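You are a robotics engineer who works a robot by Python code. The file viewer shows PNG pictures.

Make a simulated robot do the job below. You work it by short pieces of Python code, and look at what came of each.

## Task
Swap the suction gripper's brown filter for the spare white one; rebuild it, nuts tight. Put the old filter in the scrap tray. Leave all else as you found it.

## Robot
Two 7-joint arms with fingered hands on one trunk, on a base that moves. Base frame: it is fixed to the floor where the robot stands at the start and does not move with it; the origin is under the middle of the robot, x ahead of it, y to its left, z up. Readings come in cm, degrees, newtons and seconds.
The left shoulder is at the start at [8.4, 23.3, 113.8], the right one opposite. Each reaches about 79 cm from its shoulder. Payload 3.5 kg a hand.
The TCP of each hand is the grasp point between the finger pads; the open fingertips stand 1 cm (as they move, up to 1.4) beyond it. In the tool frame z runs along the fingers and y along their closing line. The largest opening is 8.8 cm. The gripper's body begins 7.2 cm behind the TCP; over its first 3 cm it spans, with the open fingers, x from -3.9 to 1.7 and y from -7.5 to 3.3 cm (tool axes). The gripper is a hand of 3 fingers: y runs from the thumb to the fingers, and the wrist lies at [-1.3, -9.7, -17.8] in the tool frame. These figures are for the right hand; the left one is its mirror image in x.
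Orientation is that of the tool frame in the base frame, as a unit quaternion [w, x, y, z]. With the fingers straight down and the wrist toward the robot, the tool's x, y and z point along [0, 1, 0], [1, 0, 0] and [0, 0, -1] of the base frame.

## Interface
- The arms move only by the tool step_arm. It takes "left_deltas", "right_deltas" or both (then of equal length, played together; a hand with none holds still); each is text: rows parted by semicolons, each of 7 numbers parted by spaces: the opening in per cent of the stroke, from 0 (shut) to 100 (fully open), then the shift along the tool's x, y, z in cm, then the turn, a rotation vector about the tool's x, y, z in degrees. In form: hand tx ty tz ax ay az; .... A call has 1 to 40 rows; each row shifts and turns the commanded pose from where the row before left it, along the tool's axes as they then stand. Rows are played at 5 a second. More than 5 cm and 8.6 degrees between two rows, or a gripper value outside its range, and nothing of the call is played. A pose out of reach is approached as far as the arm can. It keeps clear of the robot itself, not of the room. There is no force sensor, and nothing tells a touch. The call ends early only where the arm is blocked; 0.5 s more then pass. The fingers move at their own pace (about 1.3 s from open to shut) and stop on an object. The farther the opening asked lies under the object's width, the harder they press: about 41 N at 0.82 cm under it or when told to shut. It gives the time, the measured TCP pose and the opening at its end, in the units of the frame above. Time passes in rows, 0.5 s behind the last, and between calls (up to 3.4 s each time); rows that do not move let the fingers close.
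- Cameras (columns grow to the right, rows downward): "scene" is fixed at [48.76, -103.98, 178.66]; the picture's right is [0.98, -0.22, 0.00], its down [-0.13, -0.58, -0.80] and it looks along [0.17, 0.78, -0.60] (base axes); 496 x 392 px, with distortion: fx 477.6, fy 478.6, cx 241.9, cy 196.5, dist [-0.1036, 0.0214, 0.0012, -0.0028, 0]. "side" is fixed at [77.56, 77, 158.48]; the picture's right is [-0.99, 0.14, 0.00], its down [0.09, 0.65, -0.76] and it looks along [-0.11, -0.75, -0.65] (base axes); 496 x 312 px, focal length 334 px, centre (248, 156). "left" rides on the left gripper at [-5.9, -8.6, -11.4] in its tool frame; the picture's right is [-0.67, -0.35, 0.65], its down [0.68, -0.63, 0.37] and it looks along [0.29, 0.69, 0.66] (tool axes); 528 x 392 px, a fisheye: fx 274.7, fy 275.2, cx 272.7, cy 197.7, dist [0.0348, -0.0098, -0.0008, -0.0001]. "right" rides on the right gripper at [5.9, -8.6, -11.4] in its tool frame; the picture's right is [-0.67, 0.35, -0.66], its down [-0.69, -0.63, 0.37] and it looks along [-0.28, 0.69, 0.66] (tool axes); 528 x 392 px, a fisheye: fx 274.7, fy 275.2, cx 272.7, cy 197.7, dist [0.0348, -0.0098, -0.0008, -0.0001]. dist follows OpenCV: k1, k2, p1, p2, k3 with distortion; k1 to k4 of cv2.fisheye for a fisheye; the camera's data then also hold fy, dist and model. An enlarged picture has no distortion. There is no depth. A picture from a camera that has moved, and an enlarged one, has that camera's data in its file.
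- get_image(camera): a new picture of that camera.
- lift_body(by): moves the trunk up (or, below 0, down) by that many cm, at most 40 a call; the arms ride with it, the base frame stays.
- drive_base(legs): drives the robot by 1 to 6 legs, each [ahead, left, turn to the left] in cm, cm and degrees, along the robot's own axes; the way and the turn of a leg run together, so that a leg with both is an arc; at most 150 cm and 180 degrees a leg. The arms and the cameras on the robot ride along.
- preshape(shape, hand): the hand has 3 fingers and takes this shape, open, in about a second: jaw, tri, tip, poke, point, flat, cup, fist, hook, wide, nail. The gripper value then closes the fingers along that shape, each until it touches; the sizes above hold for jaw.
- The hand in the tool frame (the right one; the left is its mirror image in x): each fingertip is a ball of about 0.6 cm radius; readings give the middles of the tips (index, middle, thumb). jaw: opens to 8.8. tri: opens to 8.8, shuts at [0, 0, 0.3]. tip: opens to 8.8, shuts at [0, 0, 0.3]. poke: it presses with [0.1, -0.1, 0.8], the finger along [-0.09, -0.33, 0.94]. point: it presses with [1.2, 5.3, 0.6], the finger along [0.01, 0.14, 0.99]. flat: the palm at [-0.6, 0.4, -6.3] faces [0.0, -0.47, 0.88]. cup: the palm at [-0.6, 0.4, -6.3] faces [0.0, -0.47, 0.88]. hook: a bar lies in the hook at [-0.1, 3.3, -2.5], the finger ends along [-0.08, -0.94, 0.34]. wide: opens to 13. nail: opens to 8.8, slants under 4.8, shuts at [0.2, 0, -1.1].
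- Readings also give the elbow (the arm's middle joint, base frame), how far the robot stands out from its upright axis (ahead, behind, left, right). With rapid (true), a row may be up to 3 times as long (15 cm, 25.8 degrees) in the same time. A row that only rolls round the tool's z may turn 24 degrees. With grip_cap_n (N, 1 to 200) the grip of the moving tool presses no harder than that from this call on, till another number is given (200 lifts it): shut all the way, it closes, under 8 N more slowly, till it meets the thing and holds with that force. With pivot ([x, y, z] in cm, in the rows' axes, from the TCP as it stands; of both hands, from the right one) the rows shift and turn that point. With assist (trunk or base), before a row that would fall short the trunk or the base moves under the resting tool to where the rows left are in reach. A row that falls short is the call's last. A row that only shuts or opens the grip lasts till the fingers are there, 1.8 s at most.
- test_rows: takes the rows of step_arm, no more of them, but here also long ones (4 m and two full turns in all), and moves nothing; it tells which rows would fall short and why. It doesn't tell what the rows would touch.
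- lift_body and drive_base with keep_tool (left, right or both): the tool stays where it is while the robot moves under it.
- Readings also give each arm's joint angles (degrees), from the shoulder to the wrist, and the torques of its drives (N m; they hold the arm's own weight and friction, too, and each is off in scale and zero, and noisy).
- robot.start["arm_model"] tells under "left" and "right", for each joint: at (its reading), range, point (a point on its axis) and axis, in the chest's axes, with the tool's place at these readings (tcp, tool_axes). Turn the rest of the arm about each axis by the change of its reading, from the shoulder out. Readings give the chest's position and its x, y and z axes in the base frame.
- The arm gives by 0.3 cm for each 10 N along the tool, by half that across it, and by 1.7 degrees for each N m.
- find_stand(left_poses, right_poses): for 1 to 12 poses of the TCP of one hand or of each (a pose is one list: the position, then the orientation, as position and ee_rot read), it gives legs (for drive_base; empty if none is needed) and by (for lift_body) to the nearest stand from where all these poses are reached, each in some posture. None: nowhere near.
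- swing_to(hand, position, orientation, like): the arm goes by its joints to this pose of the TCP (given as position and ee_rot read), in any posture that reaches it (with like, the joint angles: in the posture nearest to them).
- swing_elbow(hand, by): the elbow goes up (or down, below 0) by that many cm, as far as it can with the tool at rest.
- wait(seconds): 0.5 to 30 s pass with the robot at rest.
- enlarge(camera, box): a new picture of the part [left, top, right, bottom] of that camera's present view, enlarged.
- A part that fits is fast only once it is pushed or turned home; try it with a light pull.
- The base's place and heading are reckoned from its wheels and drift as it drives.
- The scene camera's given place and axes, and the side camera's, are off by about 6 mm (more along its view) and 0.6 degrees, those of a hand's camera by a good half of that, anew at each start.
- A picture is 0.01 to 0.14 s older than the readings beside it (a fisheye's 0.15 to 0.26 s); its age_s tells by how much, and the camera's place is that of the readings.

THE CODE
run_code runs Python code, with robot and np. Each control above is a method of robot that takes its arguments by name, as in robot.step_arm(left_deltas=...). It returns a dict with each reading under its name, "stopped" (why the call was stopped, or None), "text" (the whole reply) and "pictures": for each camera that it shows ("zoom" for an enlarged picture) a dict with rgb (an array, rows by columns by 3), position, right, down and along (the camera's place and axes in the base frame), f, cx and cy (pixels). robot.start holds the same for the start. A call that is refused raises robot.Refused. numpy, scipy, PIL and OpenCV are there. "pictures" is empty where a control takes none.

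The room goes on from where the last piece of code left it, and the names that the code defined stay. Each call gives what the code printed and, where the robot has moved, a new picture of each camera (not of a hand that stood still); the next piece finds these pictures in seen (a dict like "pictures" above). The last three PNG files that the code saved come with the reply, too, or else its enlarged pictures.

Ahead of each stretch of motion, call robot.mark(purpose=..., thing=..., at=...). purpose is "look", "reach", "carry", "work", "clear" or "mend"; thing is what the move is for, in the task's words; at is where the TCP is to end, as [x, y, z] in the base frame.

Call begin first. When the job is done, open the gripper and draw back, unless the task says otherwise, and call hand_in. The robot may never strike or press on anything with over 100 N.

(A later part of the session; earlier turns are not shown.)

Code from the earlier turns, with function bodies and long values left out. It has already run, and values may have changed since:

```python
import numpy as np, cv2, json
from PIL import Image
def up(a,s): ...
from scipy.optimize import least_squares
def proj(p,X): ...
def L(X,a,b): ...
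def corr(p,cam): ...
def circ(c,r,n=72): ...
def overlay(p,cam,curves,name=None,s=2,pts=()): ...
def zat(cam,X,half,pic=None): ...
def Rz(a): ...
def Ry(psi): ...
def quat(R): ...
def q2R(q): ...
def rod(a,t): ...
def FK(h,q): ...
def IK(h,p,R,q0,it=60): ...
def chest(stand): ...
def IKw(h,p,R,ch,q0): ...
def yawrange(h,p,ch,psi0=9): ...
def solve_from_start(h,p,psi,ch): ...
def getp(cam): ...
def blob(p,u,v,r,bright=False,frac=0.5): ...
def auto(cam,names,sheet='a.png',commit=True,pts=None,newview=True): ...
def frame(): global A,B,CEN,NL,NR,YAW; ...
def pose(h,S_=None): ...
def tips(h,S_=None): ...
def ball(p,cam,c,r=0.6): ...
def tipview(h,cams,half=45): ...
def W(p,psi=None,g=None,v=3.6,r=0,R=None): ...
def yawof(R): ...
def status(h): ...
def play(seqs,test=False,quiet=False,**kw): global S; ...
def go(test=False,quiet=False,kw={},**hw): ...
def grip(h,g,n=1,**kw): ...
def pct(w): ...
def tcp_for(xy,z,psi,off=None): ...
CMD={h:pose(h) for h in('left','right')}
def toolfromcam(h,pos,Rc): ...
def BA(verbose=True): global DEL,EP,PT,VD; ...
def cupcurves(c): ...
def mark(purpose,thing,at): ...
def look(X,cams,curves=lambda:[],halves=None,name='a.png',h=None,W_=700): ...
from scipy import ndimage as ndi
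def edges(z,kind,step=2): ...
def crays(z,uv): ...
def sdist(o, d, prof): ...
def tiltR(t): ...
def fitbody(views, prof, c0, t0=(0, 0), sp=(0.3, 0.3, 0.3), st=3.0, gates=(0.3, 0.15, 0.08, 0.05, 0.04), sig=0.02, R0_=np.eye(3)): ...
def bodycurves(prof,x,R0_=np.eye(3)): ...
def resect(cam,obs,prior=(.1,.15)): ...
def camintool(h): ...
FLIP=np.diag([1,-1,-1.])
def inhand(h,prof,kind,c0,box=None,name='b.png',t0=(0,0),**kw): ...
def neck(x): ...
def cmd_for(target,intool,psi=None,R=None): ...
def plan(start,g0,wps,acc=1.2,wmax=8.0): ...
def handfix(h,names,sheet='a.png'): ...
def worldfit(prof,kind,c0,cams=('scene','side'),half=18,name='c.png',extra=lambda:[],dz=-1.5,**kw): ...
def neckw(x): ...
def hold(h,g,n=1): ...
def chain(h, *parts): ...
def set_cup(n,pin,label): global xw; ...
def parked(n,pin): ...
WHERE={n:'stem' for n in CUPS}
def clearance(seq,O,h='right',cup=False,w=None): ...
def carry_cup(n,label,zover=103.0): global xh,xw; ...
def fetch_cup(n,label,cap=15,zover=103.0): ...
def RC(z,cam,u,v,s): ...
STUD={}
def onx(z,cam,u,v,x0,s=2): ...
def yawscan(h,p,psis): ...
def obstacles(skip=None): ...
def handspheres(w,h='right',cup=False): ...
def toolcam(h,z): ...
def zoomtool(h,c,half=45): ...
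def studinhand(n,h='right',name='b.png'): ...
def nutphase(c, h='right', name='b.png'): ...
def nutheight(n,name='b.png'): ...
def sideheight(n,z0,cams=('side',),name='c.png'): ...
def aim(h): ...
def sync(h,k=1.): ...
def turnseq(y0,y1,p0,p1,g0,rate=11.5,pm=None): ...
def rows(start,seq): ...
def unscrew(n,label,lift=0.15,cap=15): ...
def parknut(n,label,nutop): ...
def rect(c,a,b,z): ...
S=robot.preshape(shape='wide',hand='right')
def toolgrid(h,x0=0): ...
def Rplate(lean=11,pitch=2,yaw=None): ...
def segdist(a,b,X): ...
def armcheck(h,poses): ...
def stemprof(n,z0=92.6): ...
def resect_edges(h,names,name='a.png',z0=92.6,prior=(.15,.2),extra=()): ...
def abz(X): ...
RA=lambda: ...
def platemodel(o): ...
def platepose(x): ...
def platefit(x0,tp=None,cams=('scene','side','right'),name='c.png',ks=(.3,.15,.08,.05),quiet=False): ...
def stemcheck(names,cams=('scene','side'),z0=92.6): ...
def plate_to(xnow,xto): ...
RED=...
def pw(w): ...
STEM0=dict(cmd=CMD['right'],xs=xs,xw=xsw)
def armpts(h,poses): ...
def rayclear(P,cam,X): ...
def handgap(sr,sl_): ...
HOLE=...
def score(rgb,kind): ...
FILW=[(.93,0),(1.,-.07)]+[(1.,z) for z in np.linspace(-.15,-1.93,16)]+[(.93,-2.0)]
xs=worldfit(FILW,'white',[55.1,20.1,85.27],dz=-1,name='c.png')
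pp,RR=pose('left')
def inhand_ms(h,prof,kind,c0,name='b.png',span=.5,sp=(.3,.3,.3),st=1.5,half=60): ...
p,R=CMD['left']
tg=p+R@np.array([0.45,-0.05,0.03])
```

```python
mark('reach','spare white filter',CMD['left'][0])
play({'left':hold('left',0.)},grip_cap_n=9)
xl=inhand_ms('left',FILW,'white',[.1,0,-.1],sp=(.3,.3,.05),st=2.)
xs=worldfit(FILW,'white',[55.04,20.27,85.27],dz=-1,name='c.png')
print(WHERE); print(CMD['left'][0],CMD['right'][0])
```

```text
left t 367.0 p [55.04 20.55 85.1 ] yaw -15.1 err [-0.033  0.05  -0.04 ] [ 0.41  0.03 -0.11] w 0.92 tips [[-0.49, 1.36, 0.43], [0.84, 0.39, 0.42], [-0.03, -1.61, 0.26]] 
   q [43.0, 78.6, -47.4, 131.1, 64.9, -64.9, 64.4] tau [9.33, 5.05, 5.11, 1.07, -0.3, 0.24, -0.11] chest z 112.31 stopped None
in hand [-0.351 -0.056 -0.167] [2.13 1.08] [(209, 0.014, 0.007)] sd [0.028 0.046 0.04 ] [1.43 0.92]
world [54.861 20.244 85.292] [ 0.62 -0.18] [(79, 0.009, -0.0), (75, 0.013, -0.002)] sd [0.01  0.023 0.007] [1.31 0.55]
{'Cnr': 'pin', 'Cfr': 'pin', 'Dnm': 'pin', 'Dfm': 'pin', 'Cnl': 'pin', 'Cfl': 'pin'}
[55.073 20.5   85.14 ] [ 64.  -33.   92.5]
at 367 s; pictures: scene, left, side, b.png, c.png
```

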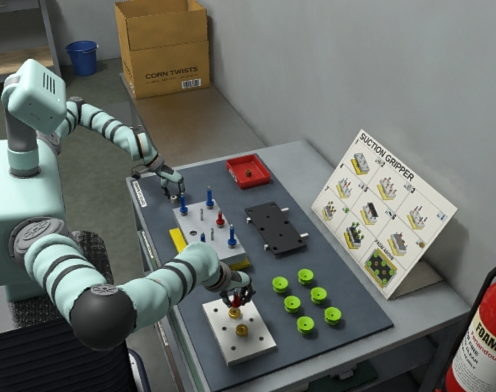

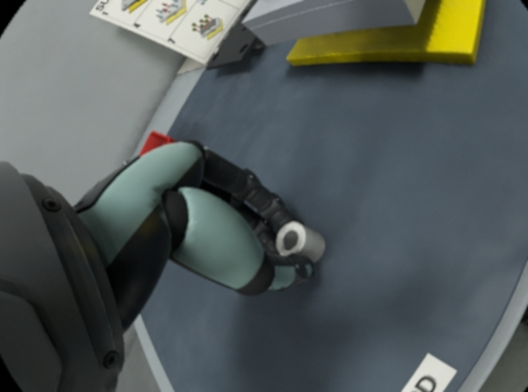

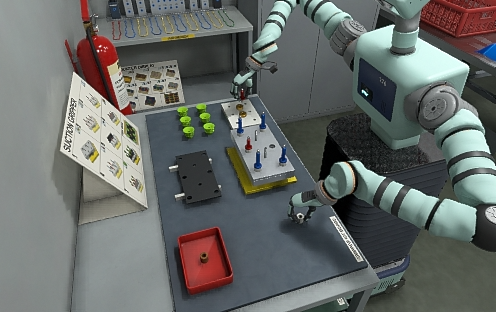

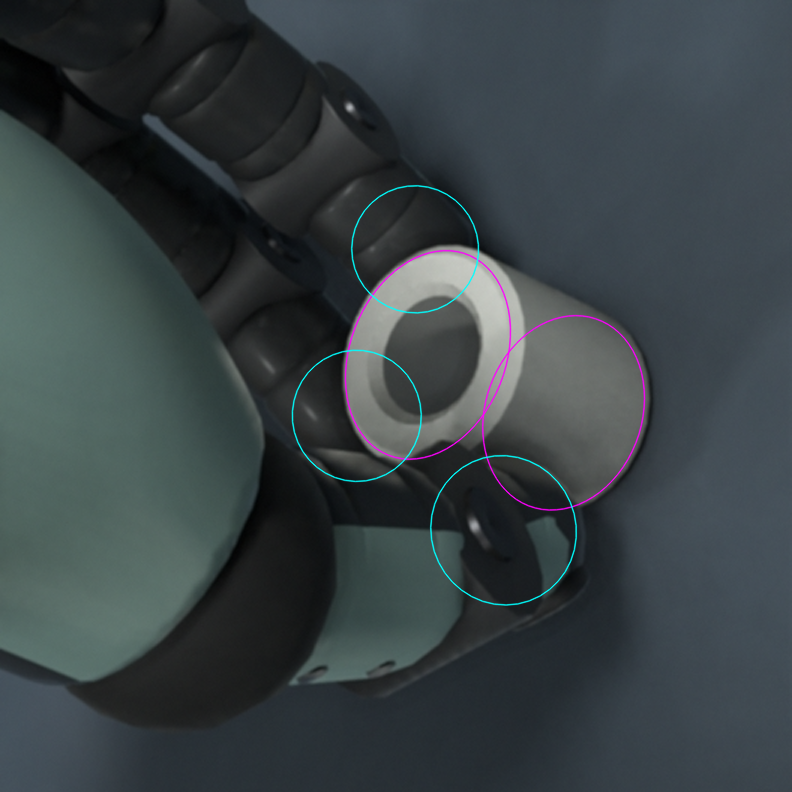

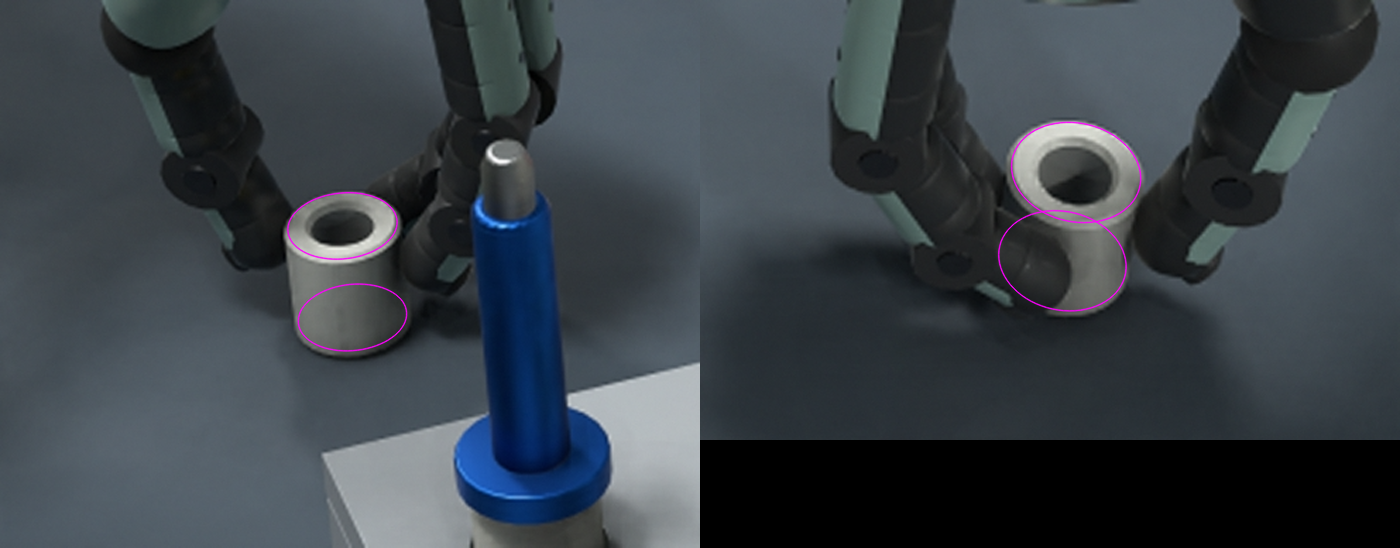

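```python
p=CMD['left'][0]; 
tgS=np.array([*HOLE[:2],93.4])-Ry(-5)@np.array([-.35,-.056,0])-[-.13,.03,0]
mark('carry','spare white filter to the empty seat',tgS)
go(left=[W(p+[0,0,2.5],v=.8)])
xl2=inhand_ms('left',FILW,'white',[-.35,-.05,-.15],sp=(.3,.3,.05),st=2.,span=.2)
xs=worldfit(FILW,'white',[54.86,20.24,87.8],dz=-1,name='c.png')
print(obstacles())
```

```text
left t 368.3 p [55.08 20.33 87.58] yaw -15.1 err [ 0.007 -0.17  -0.06 ] [ 0.41  0.03 -0.11] w 0.87 tips [[-0.49, 1.36, 0.43], [0.95, 0.47, 0.12], [-0.07, -1.39, 0.3]] 
   q [46.0, 80.6, -46.3, 132.8, 69.9, -66.9, 65.1] tau [10.11, 4.91, 5.17, 0.11, -0.26, 0.27, -0.16] chest z 112.31 stopped None
in hand [-0.482 -0.02  -0.229] [ 3.6  -0.67] [(209, 0.014, 0.009)] sd [0.027 0.047 0.04 ] [1.47 0.88]
world [54.947 19.98  87.693] [ 1.44 -0.47] [(101, 0.012, -0.0), (62, 0.012, 0.003)] sd [0.011 0.027 0.007] [1.67 0.53]
[('Cnr stem', array([ 59.485, -13.498]), 0.6, np.float64(97.29202117107381)), ('Cnr barb', array([ 59.485, -13.498]), 0.4, np.float64(98.2420211710738)), ('Cnr parked', array([ 79.632, -38.075]), 2.0, 86.72), ('Cfr stem', array([ 67.38 , -12.212]), 0.6, np.float64(97.29422792306306)), ('Cfr barb', array([ 67.38 , -12.212]), 0.4, np.float64(98.24422792306305)), ('Cfr parked', array([ 87.06 , -36.854]), 2.0, 86.72), ('Dnm stem', array([58.03 , -4.618]), 0.6, np.float64(95.4965264493952)), ('Dnm barb', array([58.03 , -4.618]), 0.4, np.float64(96.4465264493952)), ('Dnm parked', array([ 78.526, -31.155]), 2.0, 86.72), ('Dfm stem', array([65.923, -3.328]), 0.6, np.float64(95.49513039415866)), ('Dfm barb', array([65.923, -3.328]), 0.4, np.float64(96.44513039415865)), ('Dfm parked', array([ 85.922, -29.942]), 2.0, 86.72), ('Cnl stem', array([56.586,  4.269]), 0.6, np.float64(97.29164171728135)), ('Cnl barb',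 array([56.586,  4.269]), 0.4, np.float64(98.24164171728134)), ('Cnl parked', array([ 77.404, -24.256]), 2.0, 86.72), ('Cfl stem', array([64.478,  5.553]), 0.6, np.float64(97.29480888377503)), ('Cfl barb', array([64.478,  5.553]), 0.4, np.float64(98.24480888377502)), ('Cfl parked', array([ 84.795, -23.04 ]), 2.0, 86.72)]
at 368 s; pictures: scene, left, side, b.png, c.png
```

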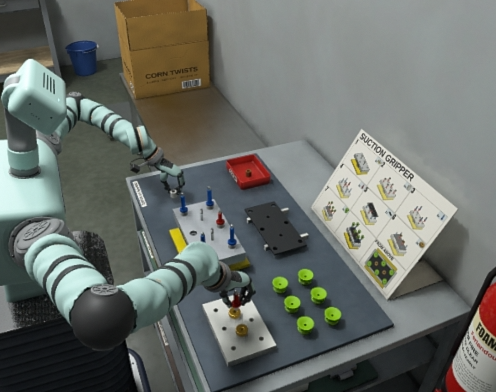

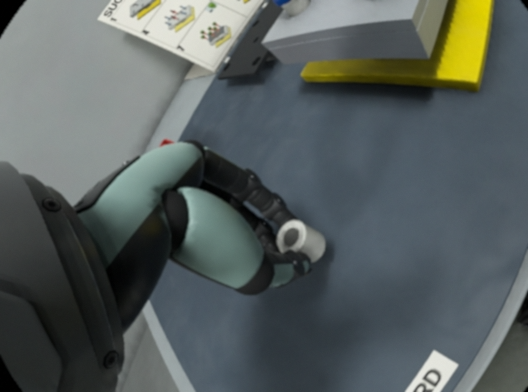

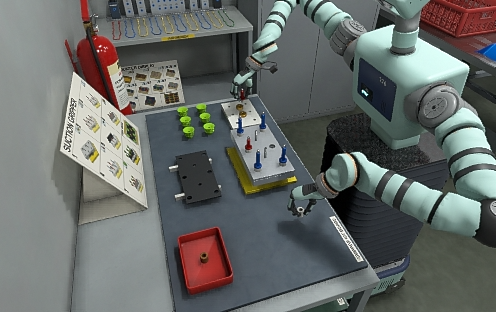

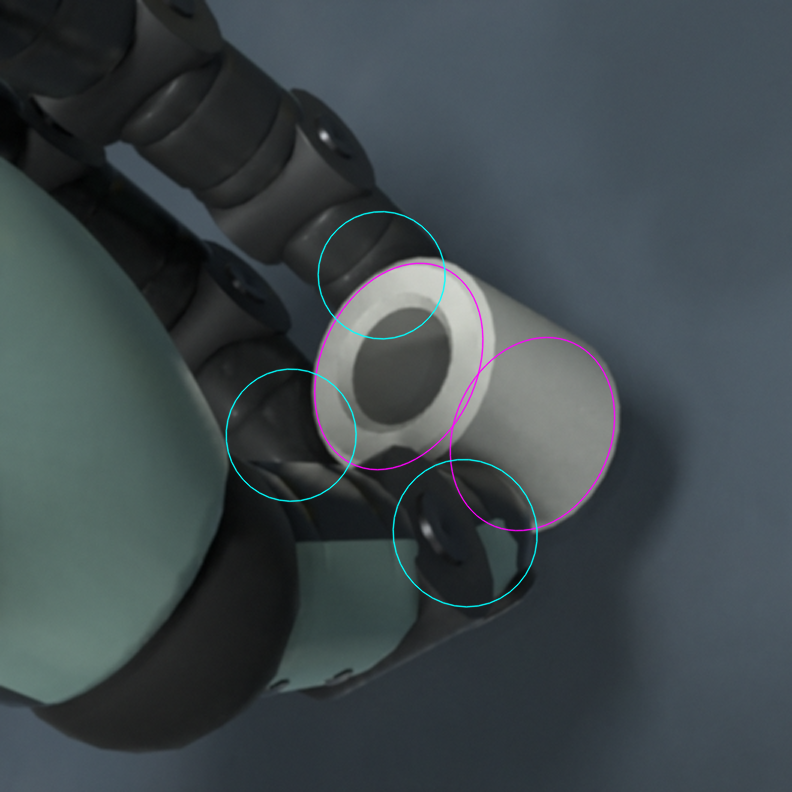

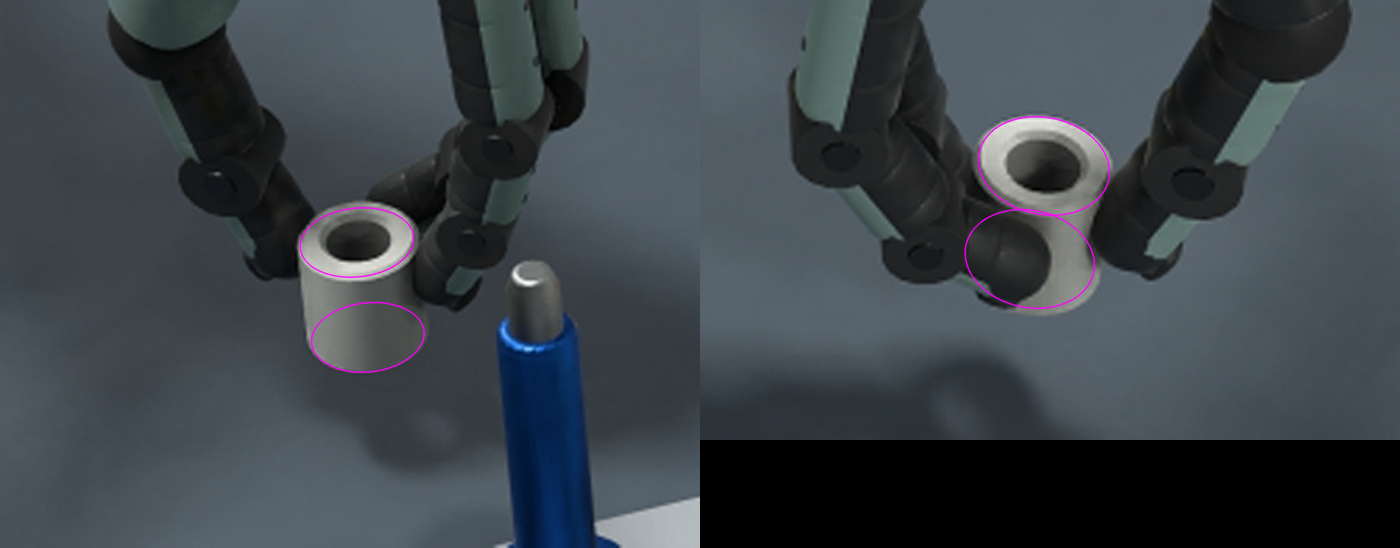

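```python
S=robot.wait(seconds=1.5); status('left')
xl3=inhand_ms('left',FILW,'white',[-.35,-.05,-.15],sp=(.3,.3,.05),st=2.,span=.2)
xs=worldfit(FILW,'white',[54.95,20.0,87.7],dz=-1,name='c.png')
```

```text
left t 369.8 p [55.01 20.36 87.71] yaw -15.1 err [-0.063 -0.14   0.07 ] [ 0.41  0.03 -0.11] w 1.09 tips [[-0.49, 1.36, 0.43], [1.03, 0.34, 0.17], [0.03, -1.37, 0.2]] 
   q [46.1, 80.7, -46.2, 132.8, 70.0, -66.9, 65.1] tau [9.86, 4.83, 5.11, 0.39, -0.3, 0.22, -0.1] chest z 112.31 stopped None
in hand [-0.477  0.01  -0.228] [ 3.53 -0.76] [(207, 0.014, 0.009)] sd [0.027 0.047 0.04 ] [1.48 0.87]
world [54.973 19.958 87.791] [1.68 1.22] [(100, 0.011, 0.001), (68, 0.012, 0.003)] sd [0.011 0.026 0.007] [1.57 0.52]
at 370 s; pictures: scene, side, b.png, c.png
```

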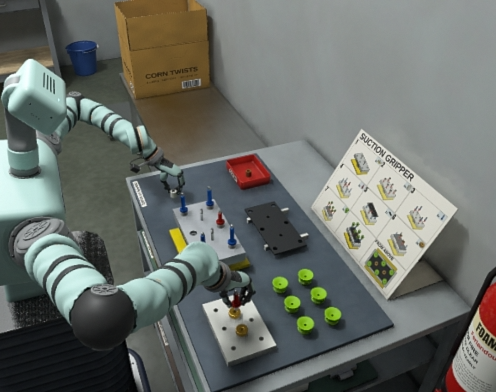

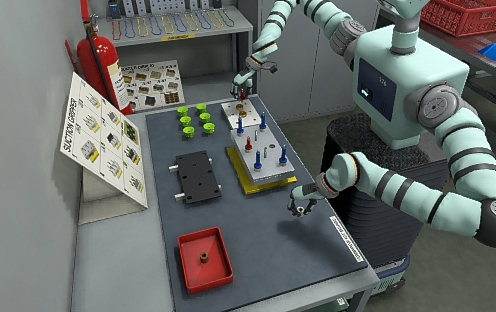

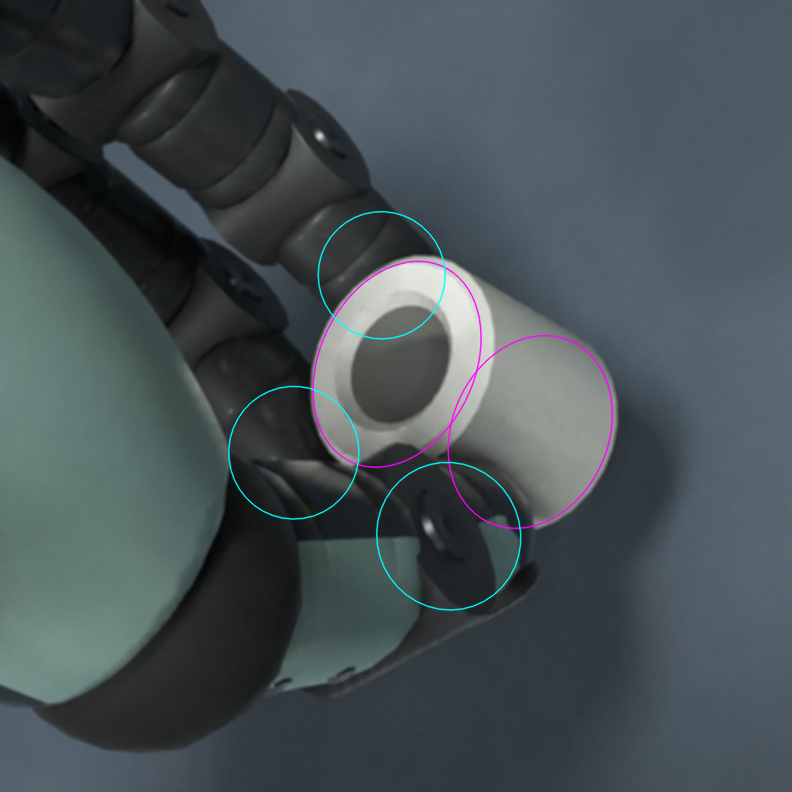

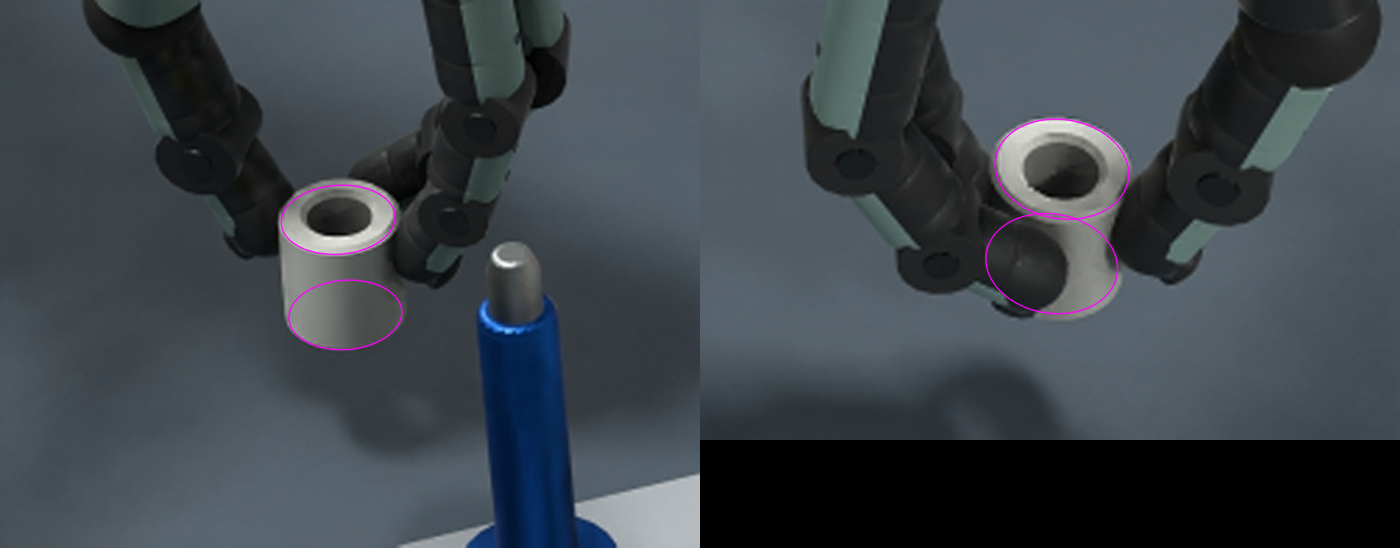

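```python
p=CMD['left'][0]
tgS=np.array([*HOLE[:2],93.3])-Ry(-5)@np.array([-.48,.0,0])-[-.1,.0,0]
O=[o for o in obstacles('Dnm')]+[('stud'+k,STUD[k][:2],.5,94.6) for k in 'LR']
seq=plan(CMD['left'],0,[W([55.5,17,102.3],-12,r=(7,5),v=3.2),W([tgS[0],tgS[1],102.3],-5,r=(3.5,3.5),v=3.2),W(tgS,-5,v=2.2)])
print(clearance(seq,O,'left',cup=False,w=2.2),len(seq))
# the filter itself
fb=np.array([s[0]+s[1]@[-.48,0,1.85] for s in seq]); print(min(max(np.linalg.norm(f[:2]-o[1])-o[2]-1,f[2]-o[3]) for f in fb for o in O))
play({'left':seq},test=True)
mark('carry','spare white filter to the empty seat',tgS)
play({'left':seq})
xl3=inhand_ms('left',FILW,'white',[-.45,0,-.2],sp=(.3,.3,.05),st=2.,span=.2)
look(np.array([*HOLE[:2],91.8]),['scene','side'],curves=lambda:[circ(HOLE,1.08)],name='a.png',halves=dict(scene=18,side=18))
```

```text
(2.46, 'studL', 16, 7) 17
2.208358282718663
17 rows: every row is in reach
left fingertips at the last pose, as now bent (base frame): [[59.4, -4.8, 92.7], [58.6, -3.2, 92.9], [56.7, -4.1, 92.9]]
left t 374.3 p [58.11 -4.25 93.17] yaw -5.4 err [-0.077 -0.107 -0.13 ] [ 0.01  0.16 -0.43] w 0.84 tips [[-0.49, 1.36, 0.43], [1.03, 0.46, 0.28], [-0.03, -1.43, 0.31]] 
   q [91.3, 36.3, -73.1, 122.0, 84.5, -109.1, 125.0] tau [14.76, 2.03, 5.43, -0.14, -0.58, 0.01, -0.06] chest z 112.05 stopped None
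in hand [-0.521 -0.075 -0.231] [ 2.4  -0.93] [(146, 0.014, 0.002)] sd [0.027 0.046 0.042] [1.45 0.88]
at 374 s; pictures: scene, left, side, b.png, a.png
```

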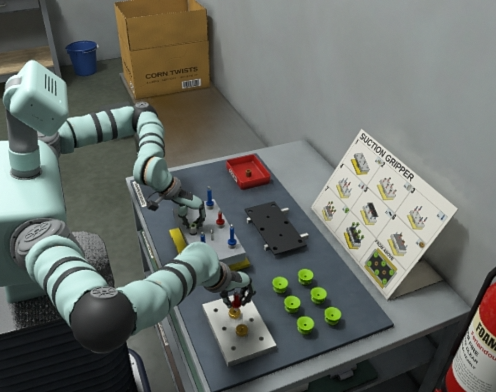

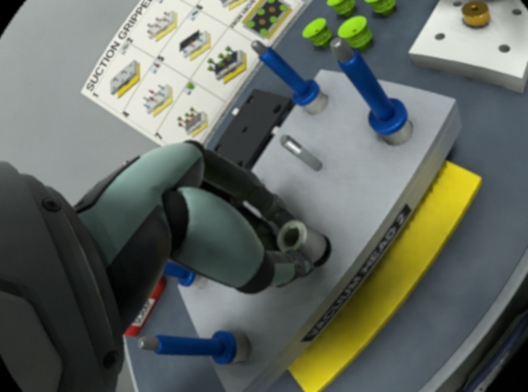

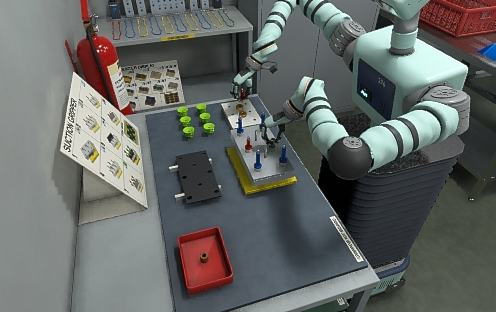

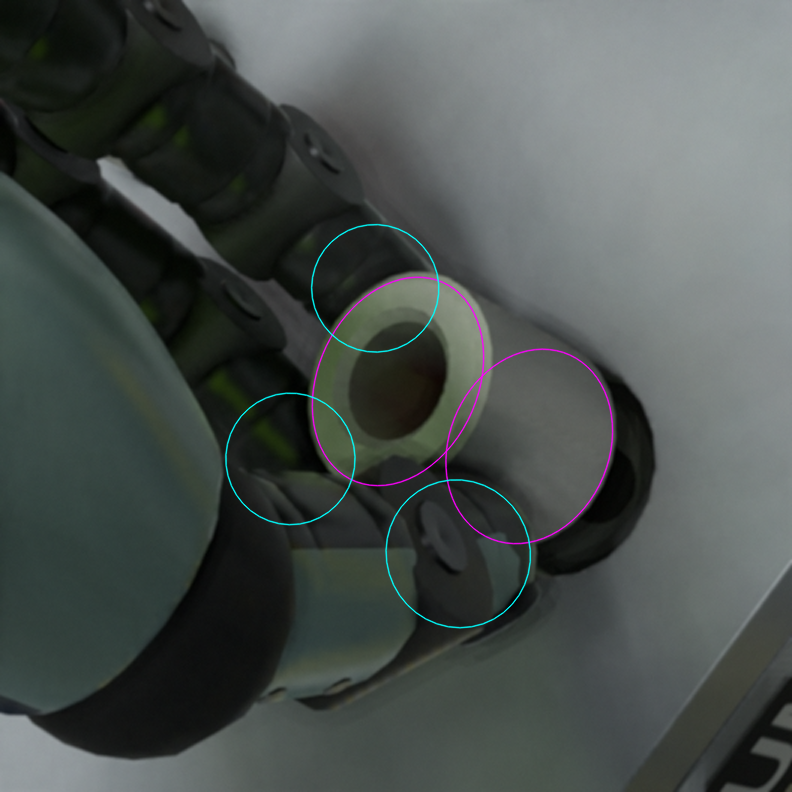

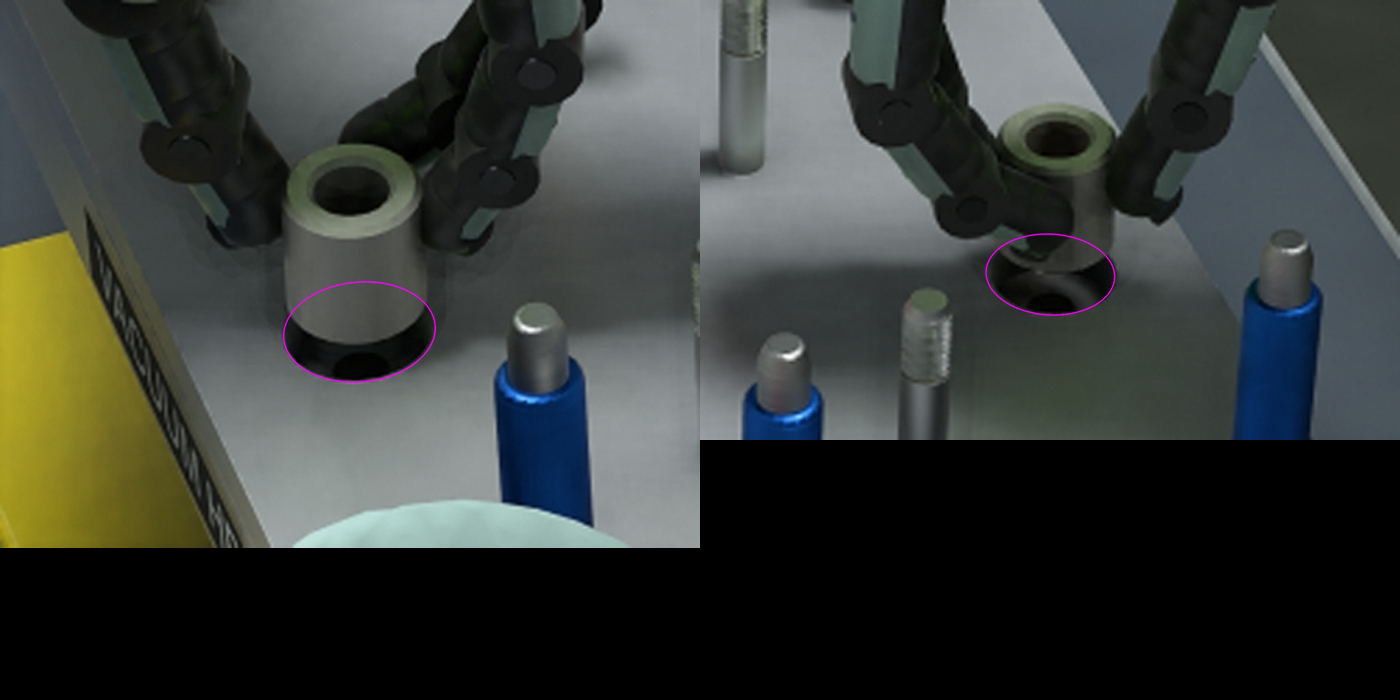

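```python
def revmodel(o,circs,sils):
    P=[];T_=[]; a0=np.arctan2(o[1],o[0])
    for r,z,side in circs:
        th={'all':np.linspace(0,360,48,endpoint=False),'near':np.linspace(-75,75,25),'far':np.linspace(105,255,25)}[side]; th=np.radians(th)+a0
        P.append(np.c_[r*np.cos(th),r*np.sin(th),np.full(len(th),z)]); T_.append(np.c_[-np.sin(th),np.cos(th),0*th])
    for r,z0,z1 in sils:
        for s in(-1,1):
            th=a0+s*np.arccos(r/np.hypot(*o[:2])); zz=np.arange(min(z0,z1),max(z0,z1)+1e-6,.1)
            P.append(np.c_[np.full(len(zz),r*np.cos(th)),np.full(len(zz),r*np.sin(th)),zz]); T_.append(np.tile([0,0,1.],(len(zz),1)))
    return np.vstack(P),np.vstack(T_)
def edgefit(circs,sils,x0,cams=('scene','side'),ks=(.25,.15,.08,.05),dz=-1,half=16,name='c.png',st=3.,sp=.5,extra=lambda:[],thr=.12,quiet=False):
    x0=np.r_[x0,np.zeros(5-len(x0))].astype(float); x=x0.copy(); V=[]
    for cam in cams:
        z=zat(cam,x0[:3]+[0,0,dz],half if cam in('scene','side') else 44); V.append((cam,corr(z,cam),cv2.GaussianBlur(np.sqrt(z['rgb'].astype(np.float32)),(0,0),1.0),z))
    for k in ks:
        c,R=x[:3],tiltR(x[3:]); M=[]
        for cam,q,im,z in V:
            P,T_=revmodel(R.T@(q['position']-c),circs,sils); Xw=c+P@R.T; uv=proj(q,Xw); tt=proj(q,Xw+.02*T_@R.T)-uv; tt/=np.linalg.norm(tt,axis=1)[:,None]; n=np.c_[-tt[:,1],tt[:,0]]
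            sc_=np.linalg.norm(proj(q,Xw+.02*q['right'])-uv,axis=1)/.02
            s=np.linspace(-1,1,41); off=s[None]*(k*sc_[:,None]+1.5); Q=uv[:,None]+off[...,None]*n[:,None]
            def smp(Q): return np.stack([ndi.map_coordinates(im[...,ch],[Q[...,1],Q[...,0]],order=1,mode='nearest') for ch in range(3)],-1)
            g=np.linalg.norm(sum(smp(Q+n[:,None]*.8+e*tt[:,None])-smp(Q-n[:,None]*.8+e*tt[:,None]) for e in(-1.5,0,1.5)),axis=2)/3
            i=(g*np.exp(-s**2*.7)).argmax(1); r_=np.arange(len(i)); ok=(g[r_,i]>thr)&(i>1)&(i<39)
            wv=np.clip(g-0.7*g[r_,i][:,None],0,None)*(np.abs(off-off[r_,i][:,None])<2.5); of=(wv*off).sum(1)/(wv.sum(1)+1e-9)
            M.append((q,P[ok],(uv+of[:,None]*n)[ok],n[ok],sc_[ok]))
        def f(x):
            c,R=x[:3],tiltR(x[3:]); return np.concatenate([((proj(q,c+P@R.T)-e)*n).sum(1)/sc_ for q,P,e,n,sc_ in M]+[(x[:3]-x0[:3])*.03/sp,(x[3:]-x0[3:])*.03/np.radians(st)])
        x=least_squares(f,x,loss='cauchy',f_scale=k/5,x_scale=[1,1,1,.3,.3]).x
    r=f(x)[:-5]
    if name:
        ims=[]; c,R=x[:3],tiltR(x[3:])
        for cam,q,im,z in V:
            s=700/im.shape[1]; t=overlay(z,cam,list(extra()),s=s); P,_=revmodel(R.T@(q['position']-c),circs,sils)
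            for u,v in (proj(q,c+P@R.T)+.5)*s-.5: cv2.circle(t,(int(u*16),int(v*16)),18,(255,255,0),-1,cv2.LINE_AA,4)
            ims.append(t)
        H=max(i.shape[0] for i in ims); Image.fromarray(np.hstack([cv2.copyMakeBorder(i,0,H-i.shape[0],0,0,cv2.BORDER_CONSTANT) for i in ims])).save(name)
    if not quiet: print('edge fit',x[:3],np.degrees(x[3:]).round(2),'inliers',int((np.abs(r)<.02).sum()),len(r))
    return x
FC=[(1.0,-.05,'far'),(.55,-.08,'all'),(.96,-1.98,'near')]; FS=[(1.0,-.1,-1.9)]
xs=edgefit(FC,FS,[58.0,-4.7,93.4],extra=lambda:[circ(HOLE,1.08)])
print('bottom - hole',xs[:3]+tiltR(xs[3:])@[0,0,-2]-HOLE)
xs2=edgefit(FC,FS,xs,name=None,ks=(.1,.06,.04))
xh_=edgefit([(1.08,0,'near')],[],HOLE,name=None,ks=(.1,.06,.04),st=.01,dz=0)
```

```text
edge fit [58.061 -4.731 93.403] [-0.63  1.14] inliers 141 249
bottom - hole [-0.024 -0.132  0.803]
edge fit [58.064 -4.728 93.403] [-0.87  1.3 ] inliers 142 232
edge fit [58.016 -4.623 90.638] [-0. -0.] inliers 47 50
at 374 s; pictures: c.png
```

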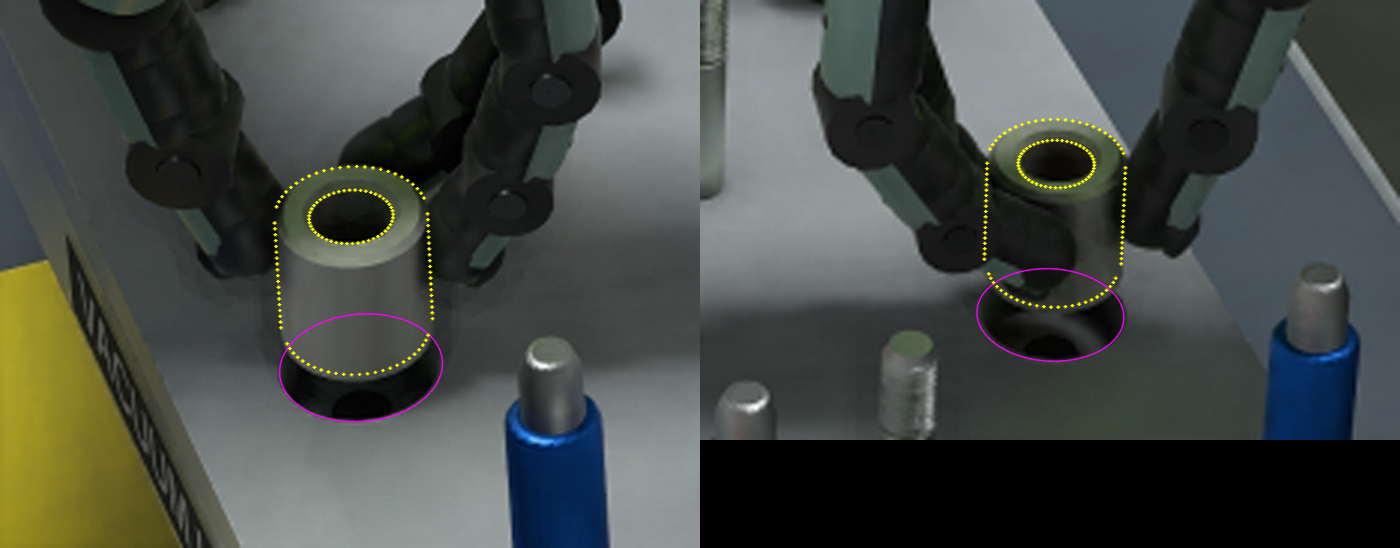

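```python
for cb in [(1.0,-1.98),(1.0,-2.03),(.98,-2.07)]:
    FC=[(1.0,-.05,'far'),(.55,-.08,'all'),(*cb,'near')]
    xs=edgefit(FC,FS,[58.06,-4.73,93.4],extra=lambda:[circ(HOLE,1.08)],ks=(.2,.12,.08,.05))
    print('bottom - hole',xs[:3]+tiltR(xs[3:])@[0,0,-2]-HOLE)
```

```text
edge fit [58.063 -4.727 93.4  ] [-0.84  1.22] inliers 148 260
bottom - hole [-0.025 -0.135  0.8  ]
edge fit [58.064 -4.724 93.397] [-1.01  1.35] inliers 170 258
bottom - hole [-0.028 -0.138  0.798]
edge fit [58.062 -4.729 93.4  ] [-0.79  1.21] inliers 184 262
bottom - hole [-0.025 -0.136  0.801]
at 374 s; pictures: c.png
```

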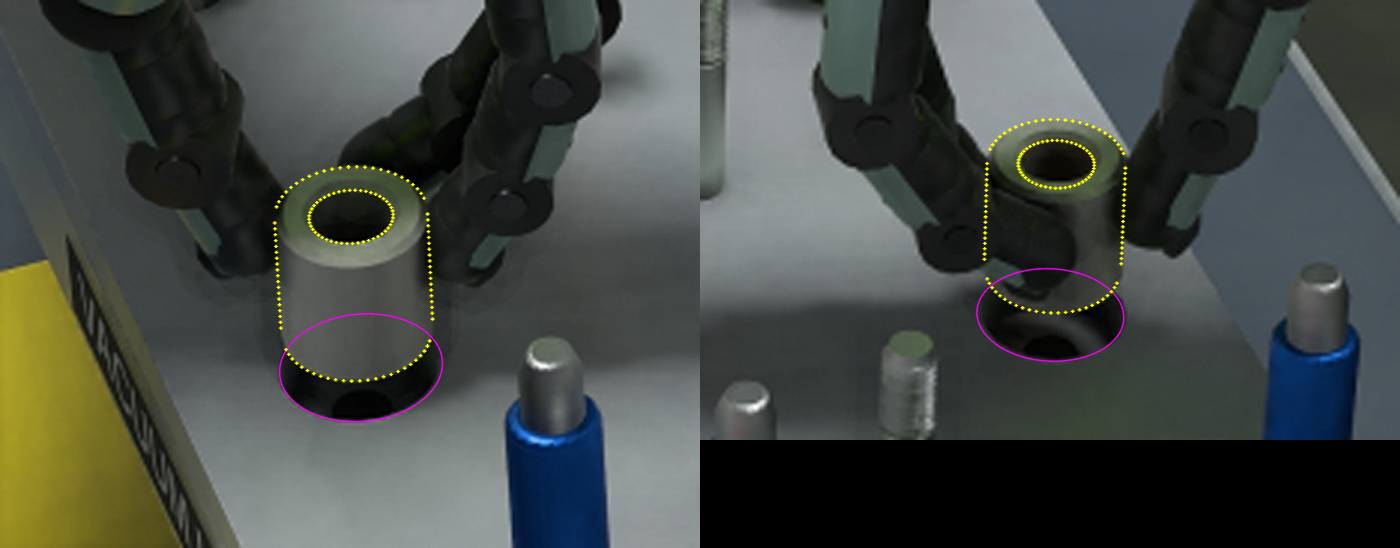

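```python
p=CMD['left'][0]; tg=p+[0.0,0.13,-0.55]
mark('carry','spare white filter into the seat',tg+[0,0,-.85])
go(left=[W(tg,v=.4)])
xs=edgefit(FC,FS,[58.06,-4.62,92.85],extra=lambda:[circ(HOLE,1.08)],ks=(.2,.12,.08,.05))
print('bottom - hole',xs[:3]+tiltR(xs[3:])@[0,0,-2.1]-HOLE)
```

```text
left t 375.0 p [58.16 -4.27 92.64] yaw -5.4 err [-0.027 -0.257 -0.11 ] [ 0.08  0.08 -0.43] w 0.84 tips [[-0.49, 1.36, 0.43], [1.03, 0.46, 0.28], [-0.03, -1.43, 0.31]] 
   q [90.4, 36.3, -73.5, 122.1, 83.4, -108.8, 124.8] tau [15.37, 1.99, 5.77, -0.21, -0.39, 0.04, -0.13] chest z 112.05 stopped None
edge fit [58.051 -4.566 92.81 ] [-1.12  1.16] inliers 181 260
bottom - hole [-0.036  0.014  0.111]
at 375 s; pictures: scene, left, side, c.png
```

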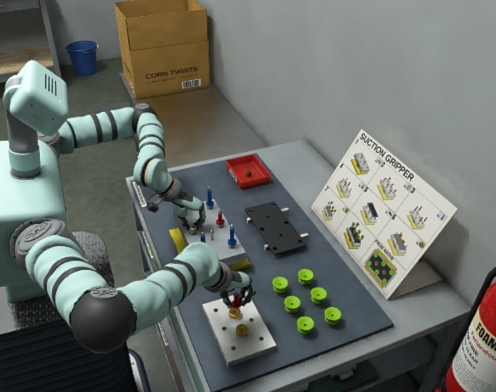

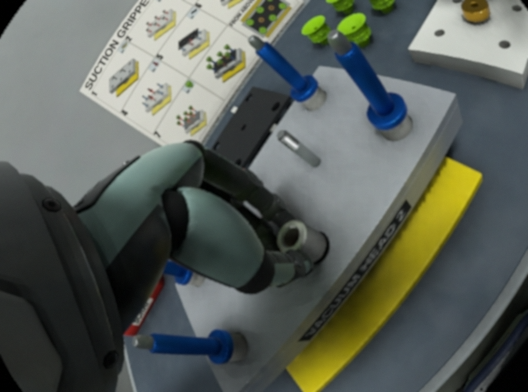

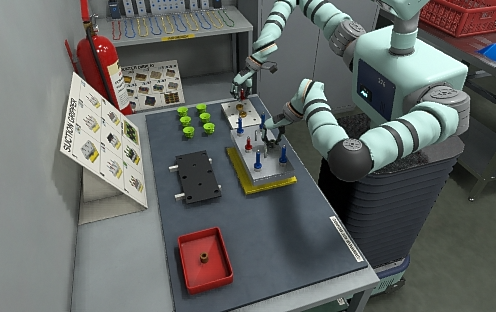

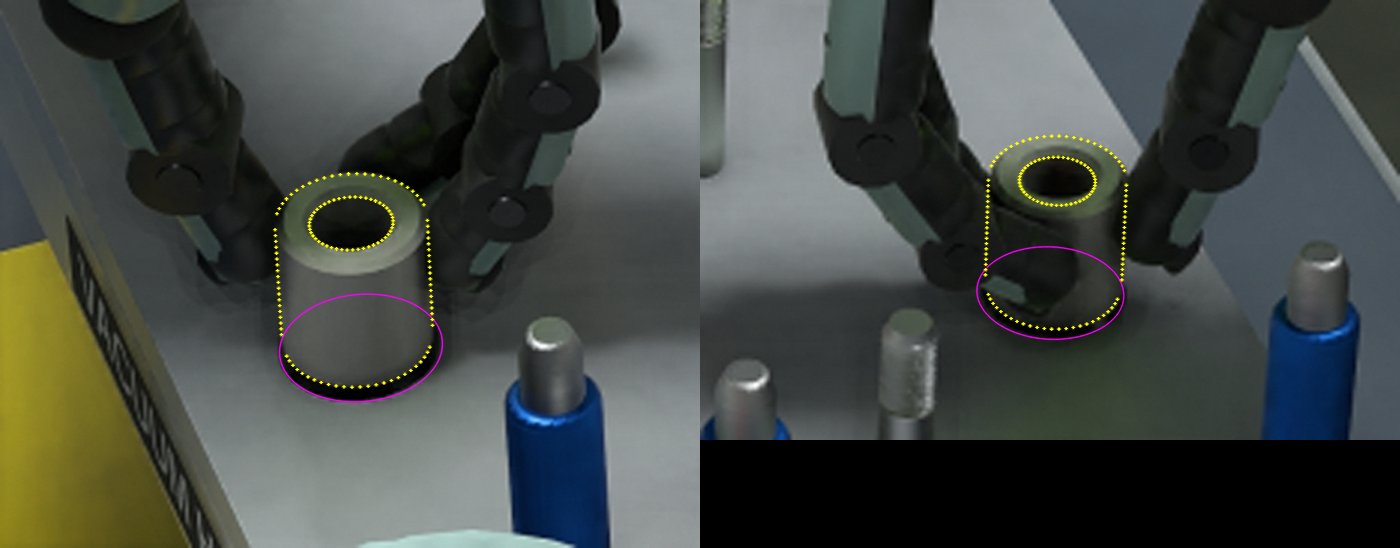

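```python
p=CMD['left'][0]; tg=p+[0.01,-0.02,-0.9]
go(left=[W(tg,v=.35)])
FC2=FC[:2]; FS2=[(1.0,-.1,-1.25)]
xs=edgefit(FC2,FS2,[58.05,-4.6,91.98],extra=lambda:[circ(HOLE,1.08)],ks=(.2,.12,.08,.05),dz=-.5)
xl3=inhand_ms('left',FILW,'white',[-.45,0,-.2],sp=(.3,.3,.05),st=2.,span=.2)
print(STEM0)
```

```text
left t 375.9 p [58.14 -4.27 91.68] yaw -5.4 err [-0.057 -0.237 -0.17 ] [ 0.08  0.08 -0.43] w 0.84 tips [[-0.54, 1.38, 0.34], [1.03, 0.46, 0.28], [-0.03, -1.43, 0.31]] 
   q [89.4, 35.8, -74.2, 121.9, 81.8, -108.4, 124.8] tau [14.58, 1.44, 4.94, 0.34, -0.03, 0.07, -0.08] chest z 112.06 stopped None
edge fit [57.988 -4.653 91.994] [ 1.84 -1.34] inliers 115 191
in hand [-0.489 -0.028 -0.179] [ 0.51 -1.7 ] [(110, 0.011, -0.002)] sd [0.027 0.047 0.043] [1.5  0.91]
{'cmd': (array([58.025, -4.482, 92.56 ]), array([[ 0.174,  0.985,  0.   ],
       [ 0.985, -0.174,  0.   ],
       [ 0.   ,  0.   , -1.   ]])), 'xs': array([ 0.045, -0.338,  0.756, -0.064, -0.019]), 'xw': array([57.805, -4.63 , 92.005, -0.004, -0.026])}
at 376 s; pictures: scene, left, side, c.png, b.png
```

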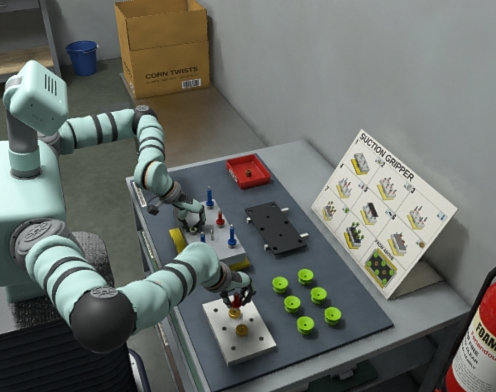

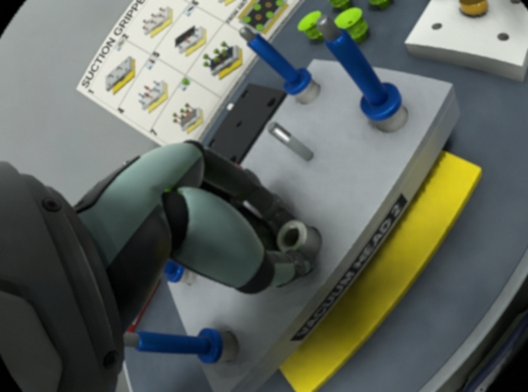

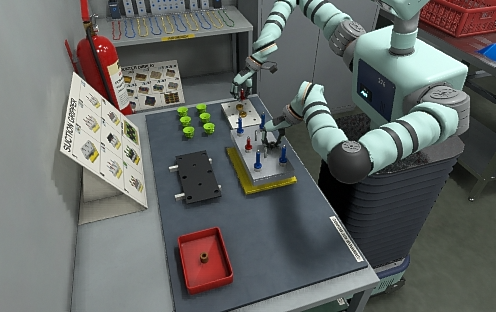

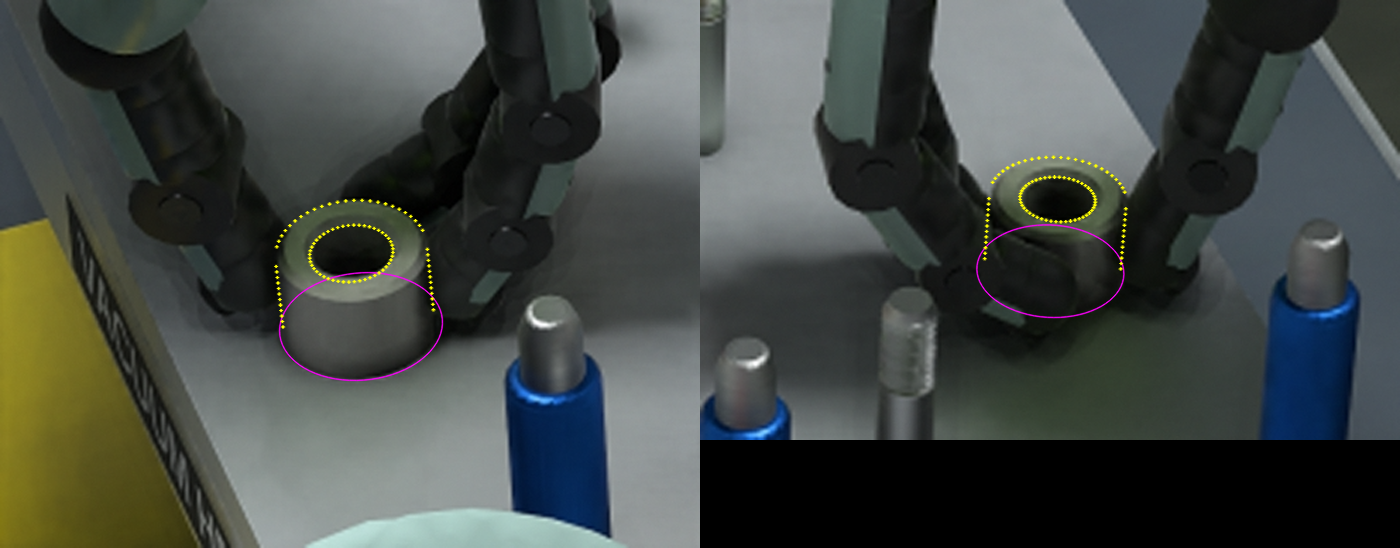

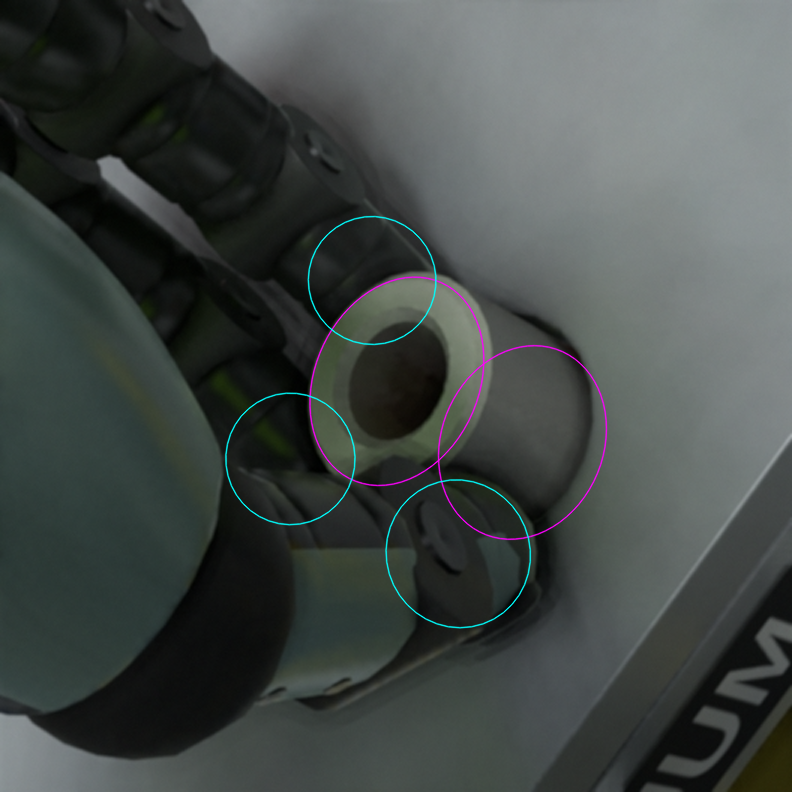

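```python
p=CMD['left'][0]; end=np.array([54,28,108.])
seq=chain('left',pct(3.4),[W(p+[0,0,2],v=1.2),W([p[0],p[1],103],r=(3,4)),W(end,-20)])
print(clearance(seq,O,'left',w=3.4),len(seq))
mark('clear','white filter, seated',end)
play({'left':seq})
xs=edgefit(FC2,FS2,[58.03,-4.62,91.98],extra=lambda:[circ(HOLE,1.08)],ks=(.2,.12,.08,.05),dz=-.5)
NEWF=xs.copy()
status('right')
xr,_=inhand('right',RED,'red',STEM0['xs'][:3],name='b.png')
xw=worldfit(RED,'red',CMD['right'][0]+CMD['right'][1]@xr[:3],dz=1,name='a.png')
```

```text
(2.16, 'studR', 0, 4) 16
left t 381.5 p [ 53.93  27.94 108.22] yaw -20.4 err [-0.07 -0.06  0.22] [ 0.25  0.04 -0.36] w 3.44 tips [[-0.51, 2.2, 0.38], [0.97, 2.33, 0.27], [-0.05, -2.37, 0.23]] 
   q [57.5, 105.8, -27.2, 121.7, 126.4, -71.9, 32.0] tau [8.56, 4.7, 5.08, -3.12, -0.12, 0.26, -0.06] chest z 111.96 stopped None
edge fit [57.977 -4.553 91.973] [-2.25  0.86] inliers 137 189
right t 381.5 p [ 64.05 -32.75  92.67] yaw 15.1 err [0.05 0.25 0.17] [-0.25  0.05  0.11] w 1.51 tips [[0.45, 1.08, 0.28], [-0.96, 1.42, 0.35], [-0.09, -1.74, 0.23]] 
   q [117.7, 101.4, -122.7, 133.4, -137.9, 49.7, -127.3] tau [6.69, -1.12, 4.18, -0.3, -0.17, -0.17, 0.13] chest z 111.96 stopped None
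in hand [-0.263 -0.128  0.995] [0.59 1.11] [(141, 0.01, -0.002)] sd [0.034 0.054 0.093] [1.08 0.74]
world [ 63.955 -33.089  91.876] [-1.87  0.46] [(159, 0.014, -0.009), (103, 0.017, -0.011)] sd [0.01  0.011 0.007] [0.57 0.3 ]
at 381 s; pictures: scene, left, side, c.png, b.png, a.png
```

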